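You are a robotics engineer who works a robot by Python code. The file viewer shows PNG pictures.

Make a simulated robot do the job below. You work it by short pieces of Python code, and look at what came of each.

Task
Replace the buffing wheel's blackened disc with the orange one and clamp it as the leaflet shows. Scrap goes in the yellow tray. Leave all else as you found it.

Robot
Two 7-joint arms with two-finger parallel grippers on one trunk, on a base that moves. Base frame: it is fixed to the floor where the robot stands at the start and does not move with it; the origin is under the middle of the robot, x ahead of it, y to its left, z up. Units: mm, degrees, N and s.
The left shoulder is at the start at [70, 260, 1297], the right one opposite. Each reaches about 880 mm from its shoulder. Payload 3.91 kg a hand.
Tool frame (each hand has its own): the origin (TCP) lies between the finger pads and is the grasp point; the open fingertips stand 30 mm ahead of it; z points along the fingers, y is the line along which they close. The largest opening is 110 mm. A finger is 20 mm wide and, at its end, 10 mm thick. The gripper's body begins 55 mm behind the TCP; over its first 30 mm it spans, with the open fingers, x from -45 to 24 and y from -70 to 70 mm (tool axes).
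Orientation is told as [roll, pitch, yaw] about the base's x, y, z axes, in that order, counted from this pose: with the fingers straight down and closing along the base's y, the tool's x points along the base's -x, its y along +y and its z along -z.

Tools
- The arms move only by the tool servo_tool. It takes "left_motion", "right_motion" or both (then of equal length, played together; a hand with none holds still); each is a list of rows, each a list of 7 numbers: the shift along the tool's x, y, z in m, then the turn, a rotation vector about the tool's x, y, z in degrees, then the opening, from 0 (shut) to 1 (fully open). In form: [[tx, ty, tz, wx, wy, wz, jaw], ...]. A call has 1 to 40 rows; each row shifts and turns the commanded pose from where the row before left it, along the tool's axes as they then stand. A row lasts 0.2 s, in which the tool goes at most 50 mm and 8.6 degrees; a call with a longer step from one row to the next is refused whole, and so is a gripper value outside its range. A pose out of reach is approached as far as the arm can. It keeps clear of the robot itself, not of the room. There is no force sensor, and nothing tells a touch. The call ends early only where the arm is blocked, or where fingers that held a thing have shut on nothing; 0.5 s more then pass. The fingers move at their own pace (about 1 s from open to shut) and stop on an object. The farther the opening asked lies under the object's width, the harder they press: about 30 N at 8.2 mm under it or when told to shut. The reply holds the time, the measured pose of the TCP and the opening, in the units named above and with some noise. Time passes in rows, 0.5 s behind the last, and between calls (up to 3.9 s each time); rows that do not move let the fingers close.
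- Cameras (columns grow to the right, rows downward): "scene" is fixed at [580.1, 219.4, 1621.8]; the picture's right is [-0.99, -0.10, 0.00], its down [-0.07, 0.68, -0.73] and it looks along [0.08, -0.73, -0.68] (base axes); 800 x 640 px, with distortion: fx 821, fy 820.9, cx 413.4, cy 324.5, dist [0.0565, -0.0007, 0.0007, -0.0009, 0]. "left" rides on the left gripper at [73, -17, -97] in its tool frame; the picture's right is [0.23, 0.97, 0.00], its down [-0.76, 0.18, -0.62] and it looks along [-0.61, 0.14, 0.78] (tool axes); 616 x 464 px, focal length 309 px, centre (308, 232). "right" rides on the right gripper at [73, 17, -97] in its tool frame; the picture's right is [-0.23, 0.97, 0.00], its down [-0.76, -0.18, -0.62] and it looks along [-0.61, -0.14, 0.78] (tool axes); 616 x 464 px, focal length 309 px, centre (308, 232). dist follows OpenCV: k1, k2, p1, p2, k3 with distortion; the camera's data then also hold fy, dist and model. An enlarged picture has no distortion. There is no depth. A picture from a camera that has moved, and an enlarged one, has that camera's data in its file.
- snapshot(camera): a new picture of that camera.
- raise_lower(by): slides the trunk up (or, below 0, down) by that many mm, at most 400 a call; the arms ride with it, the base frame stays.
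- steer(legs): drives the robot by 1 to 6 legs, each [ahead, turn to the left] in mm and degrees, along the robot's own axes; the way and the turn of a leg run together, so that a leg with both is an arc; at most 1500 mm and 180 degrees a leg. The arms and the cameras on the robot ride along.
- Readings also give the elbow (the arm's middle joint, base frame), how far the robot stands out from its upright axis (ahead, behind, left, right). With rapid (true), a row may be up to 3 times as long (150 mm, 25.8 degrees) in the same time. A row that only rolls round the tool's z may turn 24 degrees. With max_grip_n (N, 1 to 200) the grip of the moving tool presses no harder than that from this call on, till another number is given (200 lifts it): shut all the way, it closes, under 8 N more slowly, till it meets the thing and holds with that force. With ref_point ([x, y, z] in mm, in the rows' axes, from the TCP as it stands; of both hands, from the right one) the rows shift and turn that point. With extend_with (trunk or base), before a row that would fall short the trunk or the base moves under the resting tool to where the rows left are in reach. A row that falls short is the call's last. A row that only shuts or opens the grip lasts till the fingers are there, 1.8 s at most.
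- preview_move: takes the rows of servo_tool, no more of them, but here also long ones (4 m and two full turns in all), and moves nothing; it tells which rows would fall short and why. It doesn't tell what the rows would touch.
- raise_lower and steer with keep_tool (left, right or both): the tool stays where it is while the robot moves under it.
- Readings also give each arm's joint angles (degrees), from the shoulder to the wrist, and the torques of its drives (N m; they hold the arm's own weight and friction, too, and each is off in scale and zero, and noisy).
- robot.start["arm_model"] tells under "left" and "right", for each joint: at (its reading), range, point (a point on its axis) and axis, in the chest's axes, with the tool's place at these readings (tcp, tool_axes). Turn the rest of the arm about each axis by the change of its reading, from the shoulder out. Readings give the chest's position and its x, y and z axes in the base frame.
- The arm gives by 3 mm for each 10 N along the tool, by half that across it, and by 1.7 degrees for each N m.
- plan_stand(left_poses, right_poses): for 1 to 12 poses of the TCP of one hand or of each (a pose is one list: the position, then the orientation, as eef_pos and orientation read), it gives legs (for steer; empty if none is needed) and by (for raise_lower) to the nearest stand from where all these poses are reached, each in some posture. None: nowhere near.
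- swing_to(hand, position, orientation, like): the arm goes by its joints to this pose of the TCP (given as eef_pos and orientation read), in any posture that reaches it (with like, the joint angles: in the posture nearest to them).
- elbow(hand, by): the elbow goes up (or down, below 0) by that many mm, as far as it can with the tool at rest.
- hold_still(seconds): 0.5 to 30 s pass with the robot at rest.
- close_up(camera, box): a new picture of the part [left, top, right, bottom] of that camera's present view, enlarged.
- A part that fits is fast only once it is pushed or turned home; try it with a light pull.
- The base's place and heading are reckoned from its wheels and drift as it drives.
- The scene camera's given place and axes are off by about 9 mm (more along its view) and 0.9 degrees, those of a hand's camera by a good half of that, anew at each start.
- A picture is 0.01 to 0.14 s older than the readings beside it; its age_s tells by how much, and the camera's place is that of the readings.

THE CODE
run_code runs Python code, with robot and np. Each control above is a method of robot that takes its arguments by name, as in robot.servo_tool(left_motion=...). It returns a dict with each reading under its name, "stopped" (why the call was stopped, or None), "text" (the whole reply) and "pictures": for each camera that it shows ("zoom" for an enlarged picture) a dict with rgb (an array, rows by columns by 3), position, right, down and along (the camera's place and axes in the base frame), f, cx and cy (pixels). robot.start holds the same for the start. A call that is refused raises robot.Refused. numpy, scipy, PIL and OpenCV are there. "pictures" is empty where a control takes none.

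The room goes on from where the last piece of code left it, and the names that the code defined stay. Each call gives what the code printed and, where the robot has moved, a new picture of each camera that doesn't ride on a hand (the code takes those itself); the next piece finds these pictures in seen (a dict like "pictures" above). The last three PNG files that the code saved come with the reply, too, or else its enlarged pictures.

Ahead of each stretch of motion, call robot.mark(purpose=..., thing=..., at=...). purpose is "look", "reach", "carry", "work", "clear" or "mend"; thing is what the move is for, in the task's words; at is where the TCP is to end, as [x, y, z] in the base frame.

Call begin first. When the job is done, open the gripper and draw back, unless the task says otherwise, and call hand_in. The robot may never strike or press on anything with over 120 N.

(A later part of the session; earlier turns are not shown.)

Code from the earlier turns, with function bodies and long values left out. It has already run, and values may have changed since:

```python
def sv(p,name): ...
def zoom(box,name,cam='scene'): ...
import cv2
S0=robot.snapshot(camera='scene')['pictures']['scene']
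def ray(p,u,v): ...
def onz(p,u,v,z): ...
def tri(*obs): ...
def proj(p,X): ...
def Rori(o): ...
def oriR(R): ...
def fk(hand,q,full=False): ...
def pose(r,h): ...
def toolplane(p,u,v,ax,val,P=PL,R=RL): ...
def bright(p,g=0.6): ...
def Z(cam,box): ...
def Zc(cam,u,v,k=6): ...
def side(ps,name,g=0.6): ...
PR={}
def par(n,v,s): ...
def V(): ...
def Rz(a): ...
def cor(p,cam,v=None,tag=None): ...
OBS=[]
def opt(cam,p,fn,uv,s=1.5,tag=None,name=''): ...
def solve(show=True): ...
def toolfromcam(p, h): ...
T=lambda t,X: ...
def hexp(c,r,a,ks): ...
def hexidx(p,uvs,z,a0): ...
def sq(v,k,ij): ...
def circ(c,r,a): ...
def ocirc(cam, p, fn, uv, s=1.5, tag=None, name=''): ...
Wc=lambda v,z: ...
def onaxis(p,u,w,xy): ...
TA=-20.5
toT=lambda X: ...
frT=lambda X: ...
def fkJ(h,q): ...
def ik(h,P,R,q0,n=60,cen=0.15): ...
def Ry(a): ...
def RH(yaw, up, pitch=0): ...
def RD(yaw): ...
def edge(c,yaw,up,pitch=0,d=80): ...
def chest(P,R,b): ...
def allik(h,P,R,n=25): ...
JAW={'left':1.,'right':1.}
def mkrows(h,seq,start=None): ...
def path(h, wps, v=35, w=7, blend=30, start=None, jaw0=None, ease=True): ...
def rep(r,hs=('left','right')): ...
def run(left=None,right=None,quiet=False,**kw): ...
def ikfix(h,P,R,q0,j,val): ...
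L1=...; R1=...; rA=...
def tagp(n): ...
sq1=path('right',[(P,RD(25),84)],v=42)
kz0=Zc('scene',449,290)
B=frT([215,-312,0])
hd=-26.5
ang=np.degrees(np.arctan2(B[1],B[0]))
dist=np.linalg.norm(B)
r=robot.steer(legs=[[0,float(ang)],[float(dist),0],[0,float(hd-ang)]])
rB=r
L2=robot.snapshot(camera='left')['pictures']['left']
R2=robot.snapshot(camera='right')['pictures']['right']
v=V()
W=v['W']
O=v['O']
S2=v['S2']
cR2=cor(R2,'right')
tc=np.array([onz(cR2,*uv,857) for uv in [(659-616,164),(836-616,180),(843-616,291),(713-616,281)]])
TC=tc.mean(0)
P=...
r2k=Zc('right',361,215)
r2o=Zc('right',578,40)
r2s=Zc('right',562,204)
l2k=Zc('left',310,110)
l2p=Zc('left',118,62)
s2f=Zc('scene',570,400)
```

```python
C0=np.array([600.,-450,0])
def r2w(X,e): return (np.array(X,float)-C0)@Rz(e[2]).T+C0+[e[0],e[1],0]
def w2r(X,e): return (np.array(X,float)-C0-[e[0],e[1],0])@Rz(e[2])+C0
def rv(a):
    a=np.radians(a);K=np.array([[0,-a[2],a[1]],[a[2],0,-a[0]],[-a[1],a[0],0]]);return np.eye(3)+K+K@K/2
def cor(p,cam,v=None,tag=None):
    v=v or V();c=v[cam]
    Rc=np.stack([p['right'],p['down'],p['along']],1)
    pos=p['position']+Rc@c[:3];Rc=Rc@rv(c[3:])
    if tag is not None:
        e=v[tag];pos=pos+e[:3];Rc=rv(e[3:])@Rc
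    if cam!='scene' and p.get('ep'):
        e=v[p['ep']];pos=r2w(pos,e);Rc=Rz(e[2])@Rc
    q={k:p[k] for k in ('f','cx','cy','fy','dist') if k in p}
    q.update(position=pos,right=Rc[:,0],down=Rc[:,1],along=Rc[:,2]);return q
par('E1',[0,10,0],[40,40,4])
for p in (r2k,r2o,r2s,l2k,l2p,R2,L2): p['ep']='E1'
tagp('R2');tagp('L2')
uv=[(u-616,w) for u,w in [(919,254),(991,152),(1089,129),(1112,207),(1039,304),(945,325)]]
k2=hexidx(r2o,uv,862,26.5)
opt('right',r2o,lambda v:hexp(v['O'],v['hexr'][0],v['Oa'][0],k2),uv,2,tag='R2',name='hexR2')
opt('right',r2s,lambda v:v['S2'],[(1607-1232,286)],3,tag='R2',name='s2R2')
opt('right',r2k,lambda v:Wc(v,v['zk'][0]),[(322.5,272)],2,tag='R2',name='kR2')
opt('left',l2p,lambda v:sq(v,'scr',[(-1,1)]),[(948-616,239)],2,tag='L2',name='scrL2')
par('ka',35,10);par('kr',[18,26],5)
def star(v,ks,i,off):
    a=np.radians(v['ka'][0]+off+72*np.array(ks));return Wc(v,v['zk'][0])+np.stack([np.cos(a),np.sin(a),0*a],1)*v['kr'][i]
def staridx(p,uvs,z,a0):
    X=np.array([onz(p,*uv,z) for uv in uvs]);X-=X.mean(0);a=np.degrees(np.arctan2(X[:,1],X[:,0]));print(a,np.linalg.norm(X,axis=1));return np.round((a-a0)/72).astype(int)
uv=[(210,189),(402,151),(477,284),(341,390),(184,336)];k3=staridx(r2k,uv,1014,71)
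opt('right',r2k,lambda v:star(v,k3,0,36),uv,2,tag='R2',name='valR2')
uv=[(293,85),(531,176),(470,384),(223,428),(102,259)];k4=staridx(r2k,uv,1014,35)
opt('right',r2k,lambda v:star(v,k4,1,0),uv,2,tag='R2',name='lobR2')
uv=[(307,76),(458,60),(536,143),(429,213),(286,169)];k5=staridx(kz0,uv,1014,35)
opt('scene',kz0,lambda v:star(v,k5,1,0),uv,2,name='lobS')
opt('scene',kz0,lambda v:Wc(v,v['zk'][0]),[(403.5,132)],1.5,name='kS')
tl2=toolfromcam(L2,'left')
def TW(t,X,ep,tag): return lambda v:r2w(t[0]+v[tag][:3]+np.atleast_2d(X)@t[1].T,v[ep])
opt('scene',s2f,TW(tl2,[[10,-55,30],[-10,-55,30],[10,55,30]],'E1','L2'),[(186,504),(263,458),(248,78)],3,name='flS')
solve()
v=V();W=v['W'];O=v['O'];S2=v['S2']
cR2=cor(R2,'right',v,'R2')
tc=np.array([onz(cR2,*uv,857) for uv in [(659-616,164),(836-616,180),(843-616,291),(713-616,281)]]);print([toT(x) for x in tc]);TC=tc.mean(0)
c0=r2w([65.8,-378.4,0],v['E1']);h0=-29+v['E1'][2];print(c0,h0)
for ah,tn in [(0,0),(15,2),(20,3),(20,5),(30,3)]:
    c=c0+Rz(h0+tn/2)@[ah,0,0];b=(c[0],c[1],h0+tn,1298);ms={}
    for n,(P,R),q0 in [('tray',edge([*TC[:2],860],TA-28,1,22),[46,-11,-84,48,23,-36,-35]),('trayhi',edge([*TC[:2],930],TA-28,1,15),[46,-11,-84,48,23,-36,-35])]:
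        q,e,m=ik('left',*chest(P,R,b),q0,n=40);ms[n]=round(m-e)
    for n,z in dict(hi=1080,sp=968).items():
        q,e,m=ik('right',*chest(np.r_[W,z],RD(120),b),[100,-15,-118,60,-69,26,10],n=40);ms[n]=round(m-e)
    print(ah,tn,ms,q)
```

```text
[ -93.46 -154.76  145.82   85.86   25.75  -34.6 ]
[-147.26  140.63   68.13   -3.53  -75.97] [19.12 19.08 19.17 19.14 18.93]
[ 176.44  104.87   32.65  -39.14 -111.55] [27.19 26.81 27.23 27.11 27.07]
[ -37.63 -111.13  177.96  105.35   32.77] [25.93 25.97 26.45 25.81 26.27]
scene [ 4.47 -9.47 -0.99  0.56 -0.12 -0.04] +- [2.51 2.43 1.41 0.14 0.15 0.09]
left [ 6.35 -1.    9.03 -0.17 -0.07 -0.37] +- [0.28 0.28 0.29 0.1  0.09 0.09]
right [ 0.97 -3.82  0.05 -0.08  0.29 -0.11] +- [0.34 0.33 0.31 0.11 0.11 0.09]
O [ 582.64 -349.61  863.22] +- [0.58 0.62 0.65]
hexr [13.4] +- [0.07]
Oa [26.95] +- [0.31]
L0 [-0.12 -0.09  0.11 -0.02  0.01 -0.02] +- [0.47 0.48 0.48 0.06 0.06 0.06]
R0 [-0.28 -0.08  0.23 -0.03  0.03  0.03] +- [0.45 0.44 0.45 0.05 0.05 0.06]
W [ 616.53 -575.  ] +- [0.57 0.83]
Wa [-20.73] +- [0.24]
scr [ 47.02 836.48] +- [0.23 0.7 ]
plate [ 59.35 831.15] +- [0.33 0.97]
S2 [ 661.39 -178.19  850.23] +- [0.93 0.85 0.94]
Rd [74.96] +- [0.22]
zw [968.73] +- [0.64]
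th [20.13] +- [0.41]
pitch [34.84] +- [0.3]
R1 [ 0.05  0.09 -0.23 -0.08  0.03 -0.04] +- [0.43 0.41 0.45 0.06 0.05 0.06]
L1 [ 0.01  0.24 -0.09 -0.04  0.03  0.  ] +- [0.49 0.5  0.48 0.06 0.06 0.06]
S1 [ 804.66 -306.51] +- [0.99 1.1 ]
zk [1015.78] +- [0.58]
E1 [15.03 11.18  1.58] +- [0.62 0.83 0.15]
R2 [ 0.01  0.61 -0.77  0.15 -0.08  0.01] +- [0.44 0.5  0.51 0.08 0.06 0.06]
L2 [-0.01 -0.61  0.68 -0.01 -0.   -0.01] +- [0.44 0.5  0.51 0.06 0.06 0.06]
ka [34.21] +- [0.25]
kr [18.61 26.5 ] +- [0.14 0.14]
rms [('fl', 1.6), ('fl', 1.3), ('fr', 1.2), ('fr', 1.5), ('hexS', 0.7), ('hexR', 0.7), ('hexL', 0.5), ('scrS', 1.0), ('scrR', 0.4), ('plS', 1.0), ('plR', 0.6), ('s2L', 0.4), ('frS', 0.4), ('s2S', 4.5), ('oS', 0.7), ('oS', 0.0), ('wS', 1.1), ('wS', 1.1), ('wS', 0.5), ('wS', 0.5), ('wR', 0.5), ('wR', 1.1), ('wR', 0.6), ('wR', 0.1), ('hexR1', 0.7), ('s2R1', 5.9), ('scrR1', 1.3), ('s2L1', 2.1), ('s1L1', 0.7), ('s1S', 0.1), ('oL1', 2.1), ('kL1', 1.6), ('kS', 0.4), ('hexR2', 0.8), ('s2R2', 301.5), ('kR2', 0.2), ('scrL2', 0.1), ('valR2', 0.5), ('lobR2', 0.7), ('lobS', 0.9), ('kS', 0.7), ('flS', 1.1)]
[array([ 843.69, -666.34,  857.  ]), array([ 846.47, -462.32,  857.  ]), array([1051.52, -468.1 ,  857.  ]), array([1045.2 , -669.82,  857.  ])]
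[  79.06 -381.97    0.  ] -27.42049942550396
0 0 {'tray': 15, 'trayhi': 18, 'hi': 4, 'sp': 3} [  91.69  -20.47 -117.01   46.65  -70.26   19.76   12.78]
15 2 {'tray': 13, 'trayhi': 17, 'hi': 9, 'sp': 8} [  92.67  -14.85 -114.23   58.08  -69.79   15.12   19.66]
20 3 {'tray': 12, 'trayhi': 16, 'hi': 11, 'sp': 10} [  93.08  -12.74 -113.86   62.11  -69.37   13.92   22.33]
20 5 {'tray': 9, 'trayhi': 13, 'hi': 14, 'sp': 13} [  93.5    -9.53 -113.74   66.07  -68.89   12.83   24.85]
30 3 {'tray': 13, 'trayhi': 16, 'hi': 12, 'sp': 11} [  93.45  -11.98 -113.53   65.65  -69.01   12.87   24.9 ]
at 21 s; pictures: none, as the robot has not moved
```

```python
OBS[:]=[o for o in OBS if o[0]!='s2R2']
opt('right',r2s,lambda v:np.r_[v['S1'],v['S2'][2]],[(1607-1232,286)],3,tag='R2',name='s1R2')
solve()
v=V();W=v['W'];O=v['O'];S2=v['S2']
CMD={h:pose(rB,h) for h in ('left','right')}
Wr=w2r([*W,0],v['E1'])[:2];print(Wr)
for dx in ([0,0],[10,5],[20,10]):
    sq_=path('right',[([*(Wr+dx),1080],RD(-20)),([*(Wr+dx),965],RD(-20))])
    sq_+=[(sq_[-1][0],RD(-20+24*k),sq_[-1][2]) for k in range(1,13)]
    print(dx,robot.preview_move(right_motion=mkrows('right',sq_))['text'])
```

```text
scene [ 3.84 -4.56  0.13  0.85 -0.09 -0.  ] +- [2.22 2.2  1.29 0.13 0.13 0.08]
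left [ 6.38 -1.07  8.98 -0.21 -0.1  -0.26] +- [0.26 0.28 0.29 0.09 0.08 0.08]
right [ 1.99 -3.25 -0.3   0.12 -0.09 -0.11] +- [0.31 0.31 0.32 0.1  0.1  0.09]
O [ 583.56 -351.45  860.81] +- [0.53 0.6  0.57]
hexr [13.47] +- [0.07]
Oa [26.48] +- [0.3]
L0 [-0.08 -0.02  0.15 -0.02  0.   -0.  ] +- [0.47 0.48 0.48 0.06 0.06 0.06]
R0 [-0.15 -0.15  0.17 -0.02 -0.01 -0.  ] +- [0.44 0.44 0.44 0.05 0.05 0.05]
W [ 616.73 -577.87] +- [0.56 0.78]
Wa [-20.6] +- [0.24]
scr [ 47.12 834.93] +- [0.23 0.65]
plate [ 59.59 829.14] +- [0.33 0.93]
S2 [ 659.4  -176.88  852.08] +- [0.74 0.72 0.75]
Rd [75.13] +- [0.2]
zw [967.16] +- [0.59]
th [20.35] +- [0.39]
pitch [34.94] +- [0.29]
R1 [-0.49 -0.23 -0.07 -0.01  0.03 -0.03] +- [0.44 0.41 0.43 0.05 0.05 0.06]
L1 [ 0.    0.08  0.07 -0.02 -0.02 -0.  ] +- [0.49 0.49 0.48 0.06 0.06 0.06]
S1 [ 804.08 -305.49] +- [0.87 0.98]
zk [1013.28] +- [0.5]
E1 [14.98  9.37  0.82] +- [0.6  0.77 0.13]
R2 [-0.01  0.32  0.31  0.02  0.01  0.  ] +- [0.43 0.47 0.44 0.06 0.05 0.06]
L2 [ 0.01 -0.32  0.18  0.02  0.01  0.  ] +- [0.43 0.47 0.45 0.06 0.06 0.06]
ka [33.45] +- [0.23]
kr [18.94 26.89] +- [0.13 0.13]
rms [('fl', 1.5), ('fl', 1.2), ('fr', 1.4), ('fr', 1.7), ('hexS', 0.4), ('hexR', 0.6), ('hexL', 0.5), ('scrS', 0.5), ('scrR', 0.6), ('plS', 0.9), ('plR', 0.5), ('s2L', 0.9), ('frS', 1.1), ('s2S', 0.7), ('oS', 0.2), ('oS', 0.1), ('wS', 0.2), ('wS', 0.0), ('wS', 0.3), ('wS', 0.0), ('wR', 0.6), ('wR', 0.0), ('wR', 0.1), ('wR', 0.2), ('hexR1', 0.4), ('s2R1', 0.5), ('scrR1', 0.1), ('s2L1', 0.6), ('s1L1', 0.5), ('s1S', 0.3), ('oL1', 0.1), ('kL1', 0.8), ('kS', 0.2), ('hexR2', 0.3), ('kR2', 0.4), ('scrL2', 0.2), ('valR2', 0.3), ('lobR2', 0.5), ('lobS', 0.3), ('kS', 0.1), ('flS', 0.7), ('s1R2', 0.4)]
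[ 599.79 -587.25]
[0, 0] every row is in reach
[10, 5] right hand would fall short: row 7, 8, 9, 10, 11, 12, 13, 14, 15, 16, 17, 18, 19, 20 (row 7: joint 2 at its end (1 is at the shoulder); short by 9.0 mm and 0.0 degrees; the last pose is in reach with the trunk moved by -50.0 mm; with extend_with the robot looks for a place from which the rows are in reach)
[20, 10] right hand would fall short: row 4, 5, 6, 7, 8, 9, 10, 11, 12, 13, 14, 15, 16, 17, 18, 19, 20 (row 4: joint 2 at its end (1 is at the shoulder); short by 6.0 mm and 1.0 degrees; no clear posture reaches the last pose from here; it does with the base 100.0 mm ahead and 0.0 to the left; it does with the tool turned by [15.0, -1.0, 0.0] degrees about the base axes; with extend_with the robot looks for a place from which the rows are in reach)
at 21 s; pictures: scene
```

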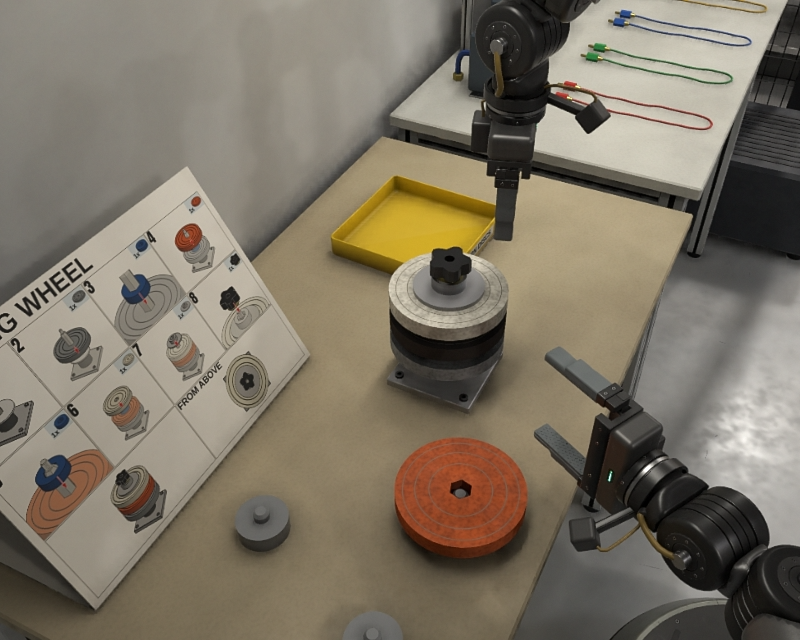

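```python
robot.mark(purpose='reach',thing='star knob of the buffing wheel',at=[576,-597,1096])
r=robot.steer(legs=[[30,3.5]]);print(r['text']);rB=r
CMD={h:pose(r,h) for h in ('left','right')}
EP='E2';par('E2',PR['E1'][0],[5,5,1])
def snap(c):
    p=robot.snapshot(camera=c)['pictures'][c];p['ep']=EP;return p
def Z(cam,box):
    p=robot.close_up(camera=cam,box=[int(round(b)) for b in box])['pictures']['zoom'];p['ep']=EP;return p
def ZX(cam,X,k=6,base=None):
    base=base or (S0 if cam=='scene' else snap(cam));u,w=proj(cor(base,cam),X)[0];return Zc(cam,u,w,k)
L3=snap('left');R3=snap('right')
side([L3,R3],'a.png',.8)
r3k=ZX('right',Wc(v,1013),5,R3);r3o=ZX('right',O,6,R3);r3s=ZX('right',[*v['S1'],850],6,R3)
side([r3k,r3o,r3s],'b.png',.7)
l3k=ZX('left',Wc(v,990),5,L3);l3p=ZX('left',sq(v,'scr',[(-1,1)]),6,L3);l3w=ZX('left',Wc(v,930),2.2,L3)
side([l3k,l3p,l3w],'c.png',.7)
```

```text
t: 22.4
left_eef_pos: [490.5, -377.4, 976.3]
left_orientation: [89.9, 0.0, -135.5]
left_opening: 110.0
left_joint angles: [-17.9, 39.3, -53.4, 132.8, 42.2, -5.0, -85.6]
left_joint torques: [0.71, 6.38, 2.19, 7.8, 0.32, 1.42, 0.11]
left_elbow: [293.1, 45.4, 997.9]
right_eef_pos: [573.4, -594.6, 1096.6]
right_orientation: [0.0, 0.0, -0.3]
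right_opening: 85.2
right_joint angles: [109.3, -6.1, -109.2, 80.2, -72.2, 22.6, 151.5]
right_joint torques: [22.92, 3.78, 5.58, -2.15, 0.05, -0.13, 0.1]
right_elbow: [393.3, -748.2, 1412.3]
trunk travel left (down, up): [-807.0, 133.0]
robot x, y, heading: [90.9, -392.3, -25.6]
stands out: [570.0, 284.0, 560.0, 323.0]
chest position: [90.5, -392.3, 1297.5]
chest axes: [[0.903, -0.4296, 0.0014], [0.4296, 0.903, 0.0005], [-0.0014, 0.0002, 1.0]]
at 22 s; pictures: scene, a.png, b.png, c.png
```

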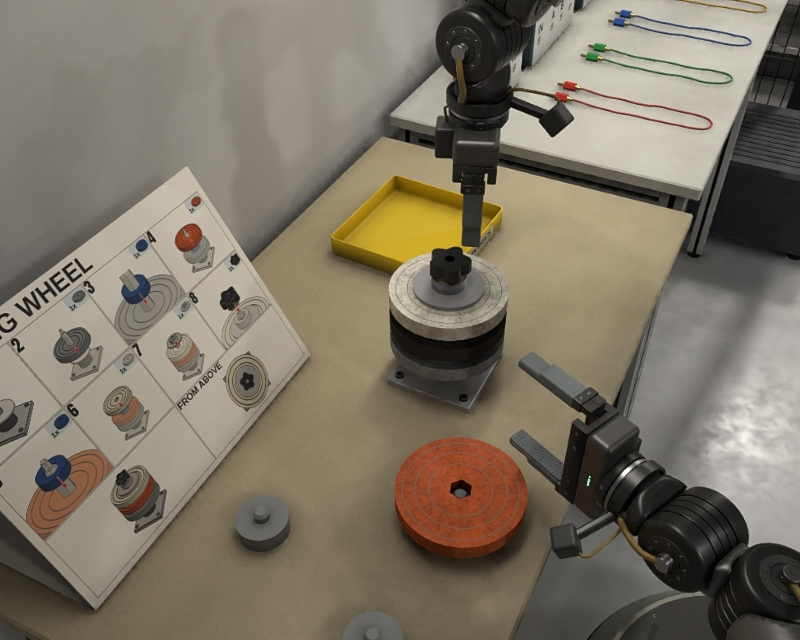

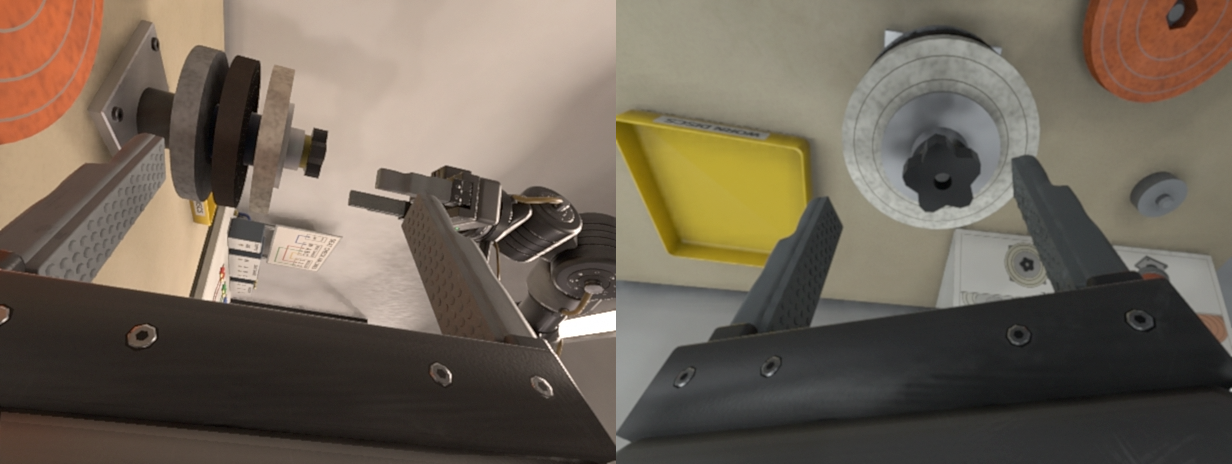

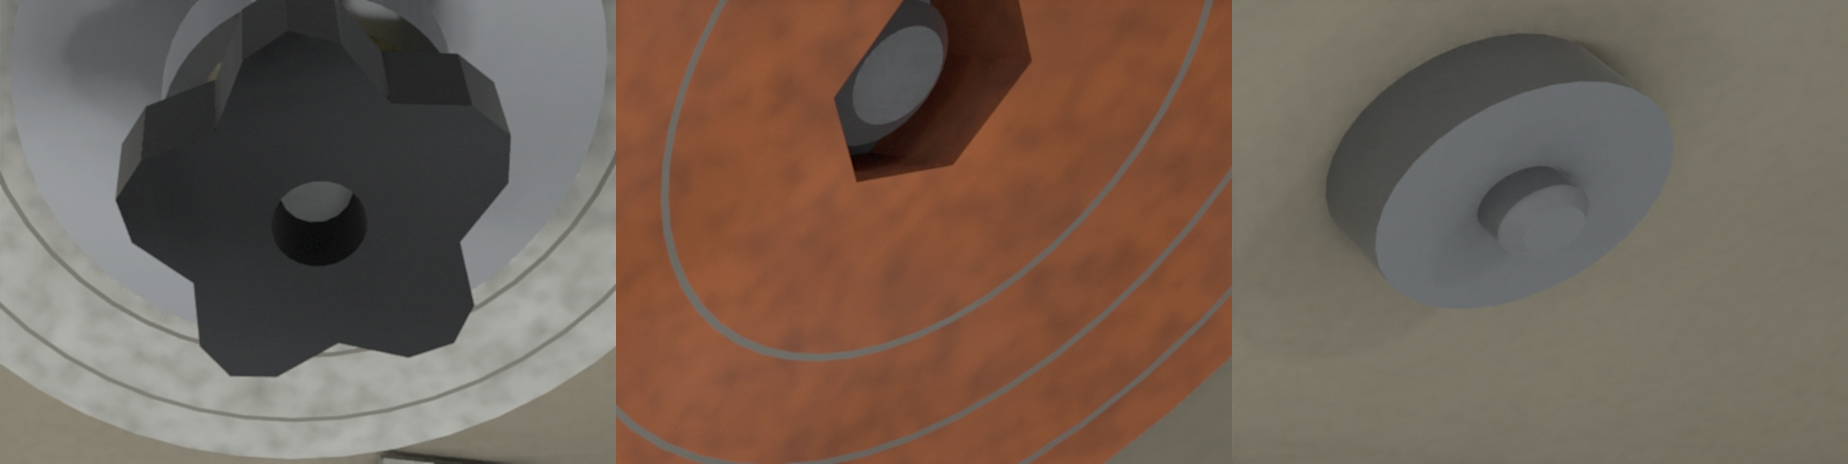

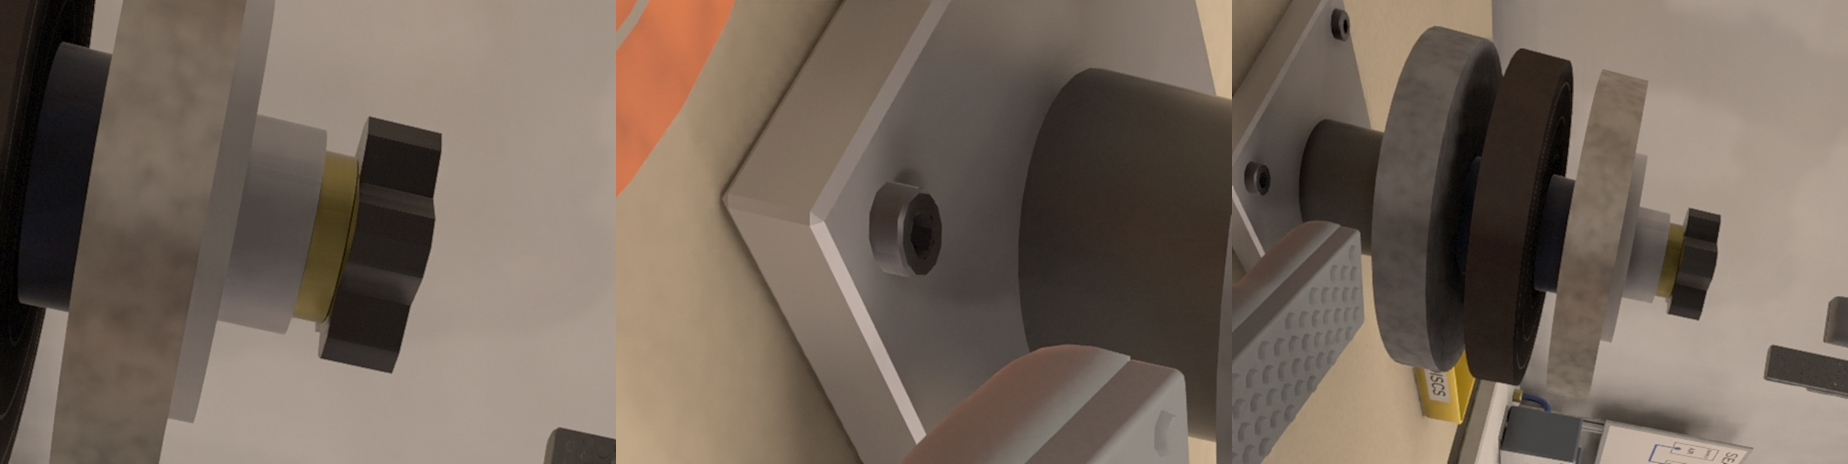

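```python
tagp('R3');tagp('L3')
def nearidx(p,cam,fn,n,uvs):
    U=proj(cor(p,cam),fn(V(),np.arange(n)));return np.array([np.argmin(np.linalg.norm(U-uv,axis=1)) for uv in uvs])
def addset(cam,p,fn,n,uvs,s,tag,name):
    ks=nearidx(p,cam,fn,n,uvs);opt(cam,p,lambda v:fn(v,ks),uvs,s,tag,name)
fO=lambda v,ks:hexp(v['O'],v['hexr'][0],v['Oa'][0],ks)
addset('right',r3o,fO,6,[(834-616,98),(857-616,182),(954-616,165),(1031-616,60)],2,'R3','hexR3')
opt('right',r3s,lambda v:np.r_[v['S1'],v['S2'][2]],[(1554-1232,228)],3,tag='R3',name='s1R3')
opt('right',r3k,lambda v:Wc(v,v['zk'][0]),[(319.5,223.5)],2,tag='R3',name='kR3')
addset('right',r3k,lambda v,ks:star(v,ks,0,36),5,[(216,130),(389,102),(460,242),(338,343),(193,283)],2,'R3','valR3')
addset('right',r3k,lambda v,ks:star(v,ks,1,0),5,[(289,31),(510,136),(454,343),(230,376),(117,200)],2,'R3','lobR3')
opt('left',l3p,lambda v:sq(v,'scr',[(-1,1)]),[(922.5-616,233.5)],2,tag='L3',name='scrL3')
opt('left',l3w,lambda v:sq(v,'scr',[(1,1)]),[(1346-1232,26)],1.5,tag='L3',name='scrL3')
ocirc('left',l3k,lambda v:(Wc(v,v['zw'][0]),v['Rd'][0]),[(243,5),(160,460)],2,'L3','wL3')
ocirc('left',l3k,lambda v:(Wc(v,v['zw'][0]-v['th'][0]),v['Rd'][0]),[(119,5),(51,460)],2,'L3','wL3')
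ocirc('left',l3w,lambda v:(Wc(v,v['zw'][0]-v['th'][0]-2*v['pitch'][0]),v['Rd'][0]),[(1372-1232,225)],2,'L3','wL3')
OBS[:]=OBS[:-3]+OBS[-1:]
solve(['scene','left','right','O','W','S1','S2','zw','zk','th','pitch','E2','ka','kr','R3','L3','Rd'])
v=V();W=v['W'];O=v['O'];S2=v['S2']
def sil(p,u,w,xy):
    o,d=ray(p,u,w);t=((np.array(xy)-o[:2])@d[:2])/(d[:2]@d[:2]);X=o+t*d
    dd=d[:2]/np.linalg.norm(d[:2]);e=X[:2]-xy
    return round(float(dd[0]*e[1]-dd[1]*e[0]),2),round(float(X[2]),2)
def oncyl(p,u,w,xy,r):
    o,d=ray(p,u,w);e=o[:2]-xy;a=d[:2]@d[:2];b=e@d[:2];t=(-b-np.sqrt(b*b-a*(e@e-r*r)))/a;return o+t*d
c=cor(l3k,'left',v,'L3')
for n,uvs in dict(hubtop=[(327,130),(288,334)],brass=[(358,160),(326,151),(293,317)],fltop=[(192,423)],spacer=[(61,42),(24,303)]).items(): print(n,[sil(c,*uv,W) for uv in uvs])
print('lobes',[sil(c,*uv,W) for uv in [(369,117),(442,134),(322,358),(392,373)]])
print('white',[oncyl(c,*uv,W,75)[2].round(1) for uv in [(243,5),(160,460),(119,5),(51,460)]])
c=cor(l3w,'left',v,'L3')
print([sil(c,u-1232,w,W) for u,w in [(1602,69),(1648,81),(1549,391),(1591,398),(1521,48),(1568,60),(1474,376),(1516,384),(1437,26),(1489,39)]])
print('table',onz(cor(l3p,'left',v,'L3'),724-616,199,820),sil(cor(l3p,'left',v,'L3'),724-616,199,sq(v,'plate',[(-1,1)])[0,:2]))
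c=cor(r3k,'right',v,'R3')
for z in (1000,1002,1004,1006): print(z,np.linalg.norm(onz(c,316,222,z)[:2]-W),np.linalg.norm(onz(c,283,203,z)[:2]-W),np.linalg.norm(onz(c,353,196,z)[:2]-W))
```

```text
scene [ 3.65 -4.44  0.74  0.85 -0.07 -0.01] +- [2.21 2.16 1.24 0.13 0.13 0.08]
left [ 6.39 -1.09  8.97 -0.22 -0.11 -0.26] +- [0.26 0.27 0.28 0.09 0.08 0.08]
right [ 1.89 -3.17 -0.35  0.14 -0.06 -0.1 ] +- [0.3  0.3  0.31 0.09 0.1  0.08]
O [ 583.37 -351.36  860.97] +- [0.52 0.58 0.54]
W [ 616.49 -577.58] +- [0.54 0.73]
S2 [ 659.17 -176.88  852.23] +- [0.72 0.7  0.71]
Rd [75.08] +- [0.2]
zw [967.28] +- [0.55]
th [20.34] +- [0.39]
pitch [34.91] +- [0.26]
S1 [ 803.61 -305.37] +- [0.82 0.95]
zk [1013.28] +- [0.45]
ka [33.44] +- [0.19]
kr [18.93 26.82] +- [0.1  0.11]
E2 [15.67  8.14  0.68] +- [0.67 0.82 0.12]
R3 [ 0.   -0.13  0.55  0.02 -0.   -0.  ] +- [0.43 0.48 0.4  0.05 0.05 0.06]
L3 [ 0.    0.12 -0.23  0.02  0.    0.  ] +- [0.43 0.48 0.43 0.06 0.06 0.06]
rms [('fl', 1.5), ('fl', 1.2), ('fr', 1.4), ('fr', 1.7), ('hexS', 0.4), ('hexR', 0.6), ('hexL', 0.5), ('scrS', 0.5), ('scrR', 0.7), ('plS', 0.9), ('plR', 0.5), ('s2L', 0.9), ('frS', 1.2), ('s2S', 0.6), ('oS', 0.2), ('oS', 0.2), ('wS', 0.2), ('wS', 0.1), ('wS', 0.4), ('wS', 0.1), ('wR', 0.5), ('wR', 0.0), ('wR', 0.0), ('wR', 0.2), ('hexR1', 0.5), ('s2R1', 0.5), ('scrR1', 0.2), ('s2L1', 0.5), ('s1L1', 0.5), ('s1S', 0.4), ('oL1', 0.2), ('kL1', 0.7), ('kS', 0.2), ('hexR2', 0.3), ('kR2', 0.4), ('scrL2', 0.1), ('valR2', 0.3), ('lobR2', 0.4), ('lobS', 0.4), ('kS', 0.1), ('flS', 0.7), ('s1R2', 0.3), ('hexR3', 0.3), ('s1R3', 0.5), ('kR3', 0.3), ('valR3', 0.5), ('lobR3', 0.3), ('scrL3', 0.2), ('scrL3', 0.0), ('wL3', 0.1)]
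hubtop [(21.56, 988.8), (-22.02, 989.3)]
brass [(17.03, 996.62), (17.36, 989.51), (-18.22, 989.67)]
fltop [(-45.16, 972.3)]
spacer [(26.59, 931.38), (-27.23, 932.35)]
lobes [(26.05, 996.94), (26.07, 1013.0), (-25.58, 997.67), (-25.63, 1013.61)]
white [np.float64(966.5), np.float64(966.9), np.float64(946.6), np.float64(947.1)]
[(74.32, 946.24), (74.28, 966.66), (-74.36, 947.09), (-73.87, 967.65), (74.35, 911.19), (74.4, 931.38), (-74.03, 911.0), (-74.03, 931.04), (74.46, 876.03), (74.62, 897.64)]
table [ 581.68 -500.93  820.  ] (-0.01, 820.01)
1000 7.086626469896331 5.924089972219702 6.189517234630784
1002 5.9677462923778775 5.304655987042674 5.578898229061957
1004 4.849861324975709 4.851774426793356 5.12816146369357
1006 3.7338655449481877 4.614743962757419 4.881795493487612
at 22 s; pictures: none, as the robot has not moved
```

```python
E=v['E2'].copy()
def pose(r,h): return r2w(r[h+'_eef_pos'],E),Rz(E[2])@Rori(r[h+'_orientation'])
CMD={h:pose(rB,h) for h in ('left','right')}
def mark(p,t,X): robot.mark(purpose=p,thing=t,at=[float(x) for x in w2r(X,E)])
def kpose(psi,z,off=1.6,c=None):
    R=RD(psi);return np.r_[W if c is None else c,z]+off*R[:,1],R
PSI0=15.4
P,R=kpose(PSI0,1024)
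mark('reach','star knob of the buffing wheel',P)
r=run(right=path('right',[(P+[0,0,38],R,76),(P,R,72,20)],v=25,blend=18))
def look(name='a.png',z=1000):
    a=ZX('left',Wc(v,z),4);b=ZX('right',Wc(v,z),2.2);side([a,b],name,.7);return a,b
la,ra=look()
```

```text
t 24.0 stopped None base [90.9, -392.3, -25.6] chest [91.9, -393.3, 1297.0]
  right [ 618.67 -575.93 1021.2 ] err [ 2.6   0.11 -2.8 ] [ 0.19  0.05 -0.12] open 73.0 
    q [102.2, -11.8, -116.5, 70.1, -66.2, 21.0, 133.4] tq [23.39, 2.26, 4.98, -2.19, 0.04, -0.12, 0.02]
at 24 s; pictures: scene, a.png
```

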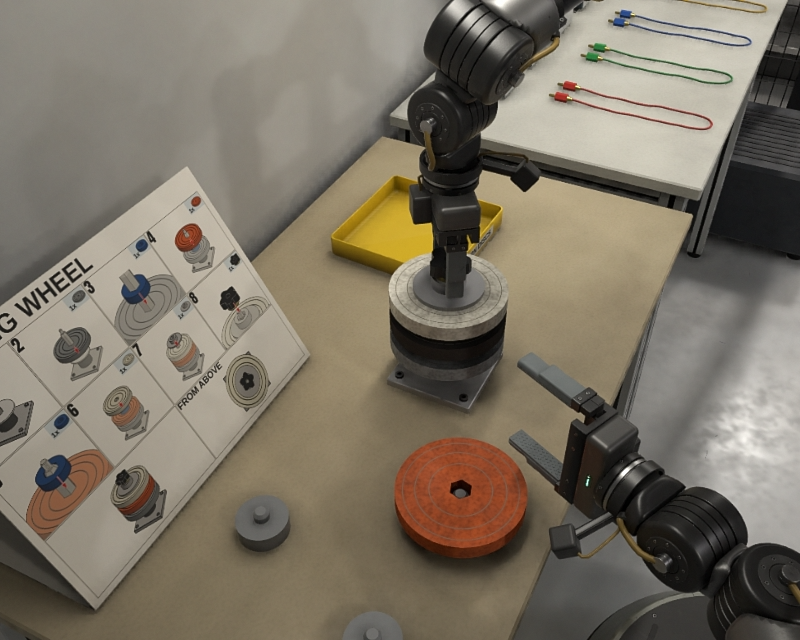

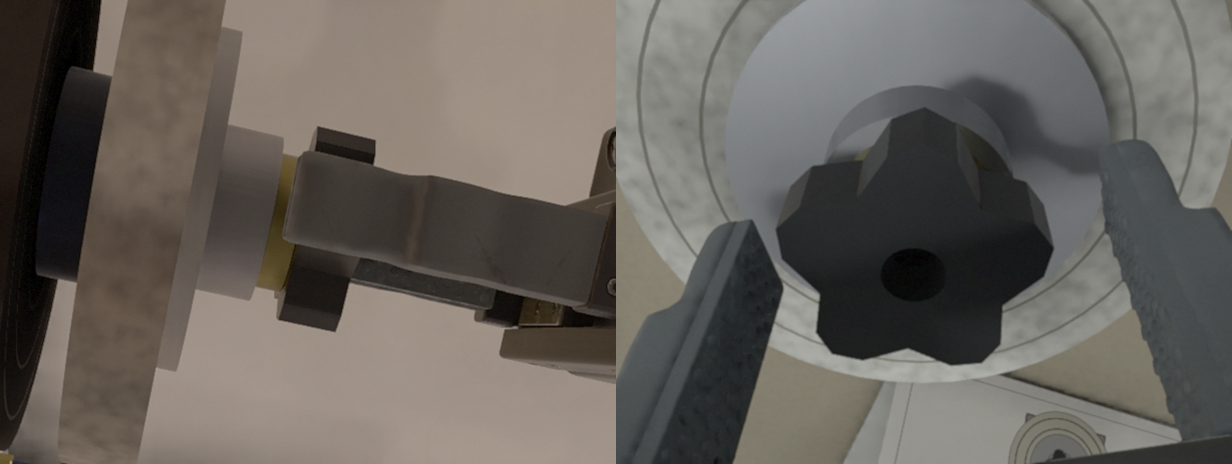

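```python
c=cor(ra,'right')
print(onz(c,913-616,274.5,1013.3),W)
t=toolfromcam(ra,'right');print(r2w(t[0],E))
tagp('R4')
opt('right',ra,lambda v:Wc(v,v['zk'][0]),[(913-616,274.5)],1.5,tag='R4',name='kR4')
addset('right',ra,lambda v,ks:star(v,ks,1,0),5,[(1054-616,247),(984-616,364),(831-616,355),(778-616,243)],1.5,'R4','lobR4')
c=cor(la,'left')
print([sil(c,*uv,W) for uv in [(283,136),(252,300),(242,31),(177,371),(375,141),(336,332)]])
print(proj(c,r2w(t[0]+np.array([[10,36.5,30],[-10,36.5,30],[10,51.5,0],[-10,51.5,0]])@t[1].T,E)))
print(pose(r,'left'),CMD['left'][0])
```

```text
[ 617.64 -579.51 1013.3 ] [ 616.49 -577.58]
[ 618.59 -576.48 1023.05]
[(22.3, 988.0), (-21.15, 988.75), (44.89, 972.12), (-44.0, 972.41), (26.39, 1012.12), (-24.84, 1013.15)]
[[293.32 245.17]
 [310.04 161.13]
 [426.11 268.4 ]
 [444.77 181.51]]
(array([ 506.41, -370.36,  975.7 ]), array([[ 0.7 ,  0.  ,  0.71],
       [ 0.71, -0.  , -0.7 ],
       [-0.  ,  1.  , -0.  ]])) [ 505.31 -370.57  976.3 ]
at 24 s; pictures: none, as the robot has not moved
```

```python
for i in range(4):
    s=robot.snapshot(camera='right');p=s['pictures']['right'];print([k for k in s if k!='pictures'],r2w(toolfromcam(p,'right')[0],E),p['age_s'])
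pv=robot.preview_move(right_motion=[[0,0,0,0,0,0,JAW['right']]]);print({k:x for k,x in pv.items() if k!='pictures'})
ra2=ZX('right',Wc(v,1005),3.3);la2=ZX('left',Wc(v,1000),4);side([ra2,la2],'a.png',.6)
print(RD(15.4+0).T@(r2w(p['position'],E)-pose(r,'right')[0]))
for pp,rr,h in [(R1,rA,'right'),(L1,rA,'left'),(R3,rB,'right'),(L3,rB,'left'),(la2,r,'left')]:
    print(h,Rori(rr[h+'_orientation']).T@(pp['position']-rr[h+'_eef_pos']))
```

```text
['stopped', 'text', 'taken'] [ 618.59 -576.48 1023.05] 0.085
['stopped', 'text', 'taken'] [ 618.59 -576.48 1023.05] 0.085
['stopped', 'text', 'taken'] [ 618.59 -576.48 1023.05] 0.085
['stopped', 'text', 'taken'] [ 618.59 -576.48 1023.05] 0.085
{'stopped': None, 'text': 'every row is in reach', 'every row is in reach': ''}
[ 72.89  16.15 -99.4 ]
right [ 72.11  16.98 -98.94]
left [ 73.13 -16.14 -97.54]
right [ 72.09  17.52 -96.7 ]
left [ 73.17 -17.07 -98.83]
left [ 72.94 -18.54 -96.54]
at 24 s; pictures: scene, a.png
```

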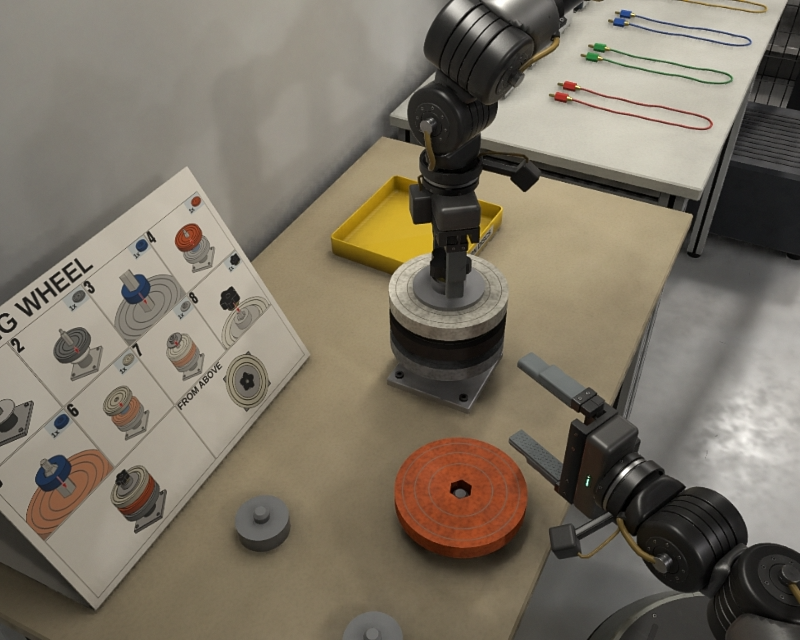

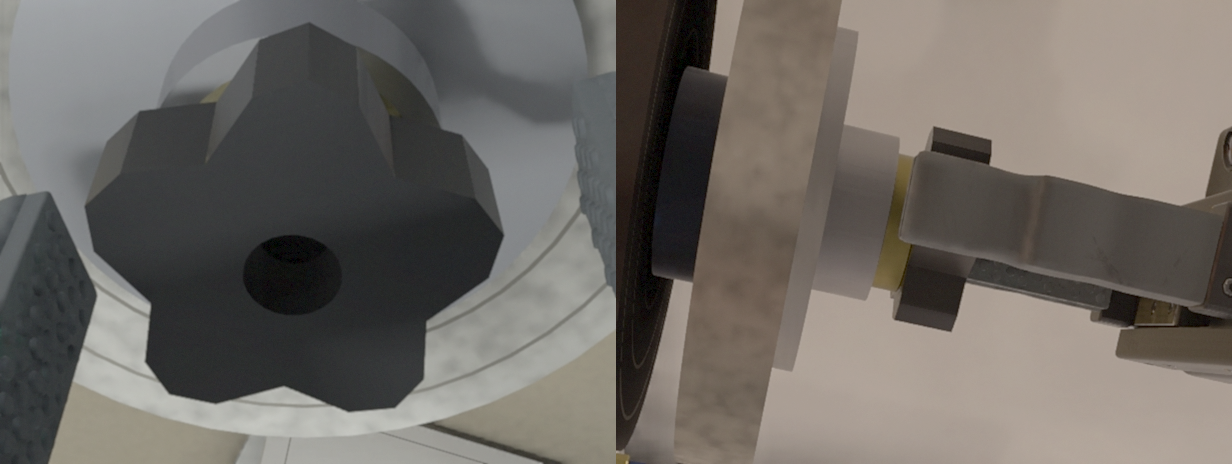

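```python
OBS[:]=[o for o in OBS if o[0] not in('kR4','lobR4')]
for k in ('L0','R0','L1','R1','L2','R2','L3','R3','R4'): PR[k][2][:3]=.7
def tagp(n): par(n,np.zeros(6),[.7,.7,.7,.06,.06,.06]);return n
opt('right',ra2,lambda v:Wc(v,v['zk'][0]),[(292.5,275)],1.5,tag='R4',name='kR4')
addset('right',ra2,lambda v,ks:star(v,ks,0,36),5,[(204,163),(395,177),(426,320),(284,386),(150,303)],1.5,'R4','valR4')
ocirc('right',ra2,lambda v:(Wc(v,v['zw'][0]+5),45),[(8,85),(586,70)],2,'R4','flR4')
ocirc('right',ra2,lambda v:(Wc(v,v['zw'][0]),75),[(295,437)],2,'R4','wR4')
solve(['W','zk','R4','E2','right','kr','ka'])
v=V();W=v['W'];E=v['E2'].copy()
def tool(p,h,tag=None):
    t=toolfromcam(p,h);return r2w(t[0]+(v[tag][:3] if tag else 0),E),Rz(E[2])@t[1]
Pt,Rt=tool(ra2,'right','R4');print(Pt,Rt.T@(Wc(v,v['zk'][0])-Pt),oriR(Rt),pose(r,'right')[0])
```

```text
right [ 1.9  -3.32 -0.29  0.09 -0.06 -0.11] +- [0.31 0.29 0.31 0.09 0.1  0.09]
W [ 616.52 -577.67] +- [0.58 0.81]
zk [1013.4] +- [0.46]
ka [33.48] +- [0.18]
kr [18.95 26.84] +- [0.09 0.11]
E2 [15.19  8.95  0.69] +- [0.72 0.91 0.12]
R4 [-0.37  0.88 -0.38  0.02  0.    0.01] +- [0.5  0.55 0.47 0.06 0.06 0.06]
rms [('fl', 1.5), ('fl', 1.2), ('fr', 1.3), ('fr', 1.6), ('hexS', 0.4), ('hexR', 0.6), ('hexL', 0.5), ('scrS', 0.5), ('scrR', 0.6), ('plS', 0.9), ('plR', 0.5), ('s2L', 0.9), ('frS', 1.1), ('s2S', 0.6), ('oS', 0.2), ('oS', 0.1), ('wS', 0.2), ('wS', 0.0), ('wS', 0.3), ('wS', 0.1), ('wR', 0.5), ('wR', 0.0), ('wR', 0.0), ('wR', 0.1), ('hexR1', 0.4), ('s2R1', 0.5), ('scrR1', 0.2), ('s2L1', 0.5), ('s1L1', 0.5), ('s1S', 0.4), ('oL1', 0.1), ('kL1', 0.7), ('kS', 0.2), ('hexR2', 0.3), ('kR2', 0.4), ('scrL2', 0.2), ('valR2', 0.3), ('lobR2', 0.5), ('lobS', 0.4), ('kS', 0.1), ('flS', 0.7), ('s1R2', 0.4), ('hexR3', 0.3), ('s1R3', 0.4), ('kR3', 0.3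), ('valR3', 0.5), ('lobR3', 0.3), ('scrL3', 0.1), ('scrL3', 0.1), ('wL3', 0.1), ('kR4', 0.2), ('valR4', 0.3), ('flR4', 0.4), ('wR4', 0.4)]
[ 617.75 -574.8  1022.67] [ 1.91 -2.48  9.26] [ 0.26  0.21 15.5 ] [ 618.21 -575.12 1021.2 ]
at 24 s; pictures: none, as the robot has not moved
```

```python
CMD['right']=(np.array([617.8,-574.85,1022.3]),RD(15.4))
P,R=kpose(PSI0,1023.5)
mark('reach','star knob of the buffing wheel',P)
r=run(right=[(P,R,60/110),(P,R,0)])
def spin(psi0,psi1,z0,z1,j0,j1=None,w=22,off=1.6,c=None,first=None):
    j1=j0 if j1 is None else j1;A=abs(psi1-psi0);n=1
    while True:
        k=np.arange(n);sp=np.minimum(1,np.minimum((k+1)/(first or 2),(n-k)/1.5))
        if sp.sum()*w>=A: break
        n+=1
    return [(*kpose(psi0+(psi1-psi0)*s,z0+(z1-z0)*s,off,c),j0+(j1-j0)*s) for s in np.cumsum(sp)/sp.sum()]
mark('work','star knob of the buffing wheel',P)
r=run(right=spin(PSI0,PSI0+108,1023.5,1024.3,0,first=3))
la3,ra3=look()
kz1=Zc('scene',449,290);side([kz1],'b.png',.55)
```

```text
t 25.2 stopped None base [90.9, -392.3, -25.6] chest [92.4, -393.0, 1296.9]
  right [ 616.33 -576.85 1022.1 ] err [ 0.23 -0.72 -1.4 ] [ 0.32 -0.02 -0.11] open 49.1 
    q [102.3, -11.2, -116.1, 71.1, -66.2, 20.6, 133.7] tq [24.41, 3.73, 4.73, -2.52, -0.82, 0.36, -0.06]
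t 27.0 stopped None base [90.9, -392.3, -25.6] chest [92.9, -393.0, 1296.8]
  right [ 614.83 -577.46 1023.3 ] err [-0.35  1.09 -1.  ] [-0.08  0.31  0.09] open 49.1 
    q [106.1, -12.4, -123.1, 73.8, -58.5, 25.1, 30.5] tq [26.22, 4.93, 3.54, -4.5, -0.82, -0.75, 0.04]
at 27 s; pictures: scene, a.png, b.png
```

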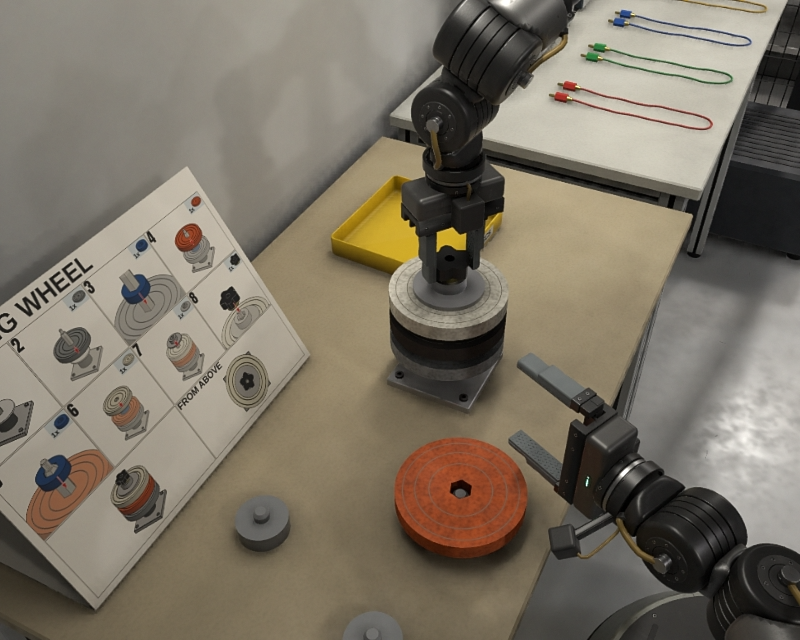

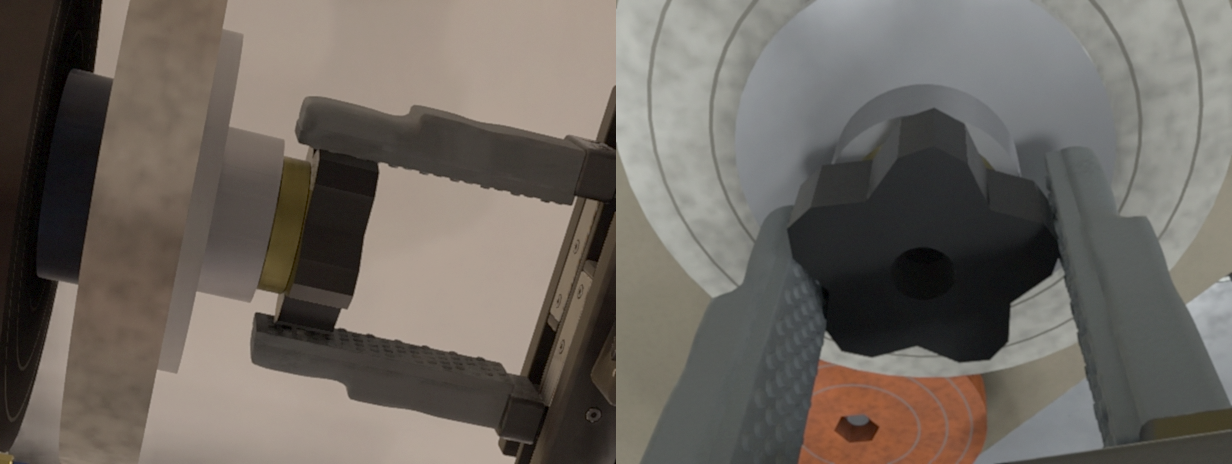

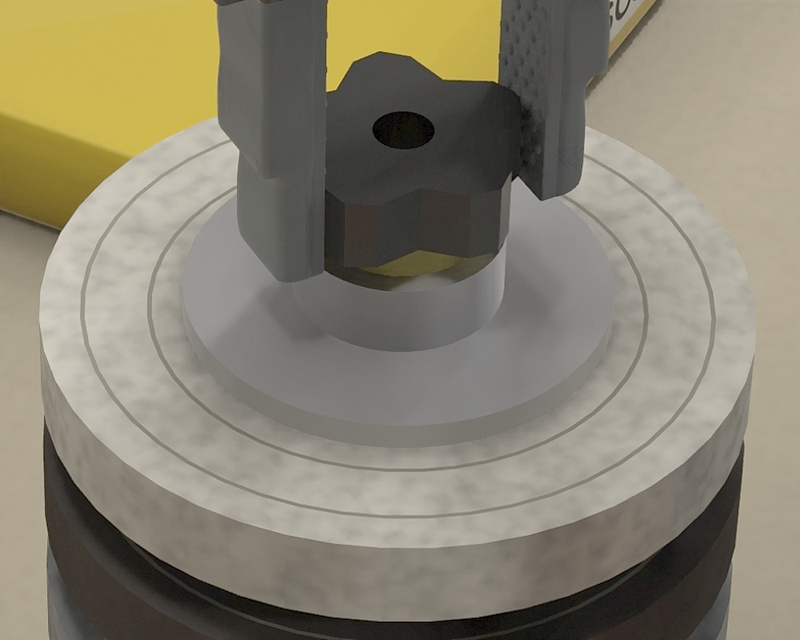

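```python
def holez(p):
    g=cv2.GaussianBlur(np.asarray(p['rgb']).astype(np.float32).mean(2),(0,0),1.5)
    n,lab,stt,cen=cv2.connectedComponentsWithStats((g<14).astype(np.uint8))
    c=[(cen[i],stt[i]) for i in range(1,n) if abs(cen[i][0]-404)<15 and 1200<stt[i][4]<2400 and 52<stt[i][2]<70]
    return [(x[0].round(1),x[1][4],onaxis(cor(p,'scene'),*x[0],W)[2].round(2)) for x in c]
print(holez(kz0),holez(kz1))
r=run(right=spin(PSI0+108,PSI0+288,1024.3,1025.3,0))
la4,ra4=look()
kz2=Zc('scene',449,290);side([kz2],'b.png',.55);print(holez(kz2))
```

```text
[(array([403. , 131.8]), np.int32(1721), np.float64(1013.38))] [(array([403.5, 130.3]), np.int32(1997), np.float64(1013.76))]
t 29.4 stopped None base [90.9, -392.3, -25.6] chest [93.1, -391.2, 1295.8]
  right [ 619.53 -576.81 1025.5 ] err [ 1.67 -0.02  0.2 ] [-0.03 -0.14  0.29] open 49.1 
    q [108.9, -13.9, -128.2, 75.2, -51.8, 27.7, -145.9] tq [26.04, 3.8, 4.61, -3.04, -0.42, 0.36, 0.05]
[]
at 29 s; pictures: scene, a.png, b.png
```

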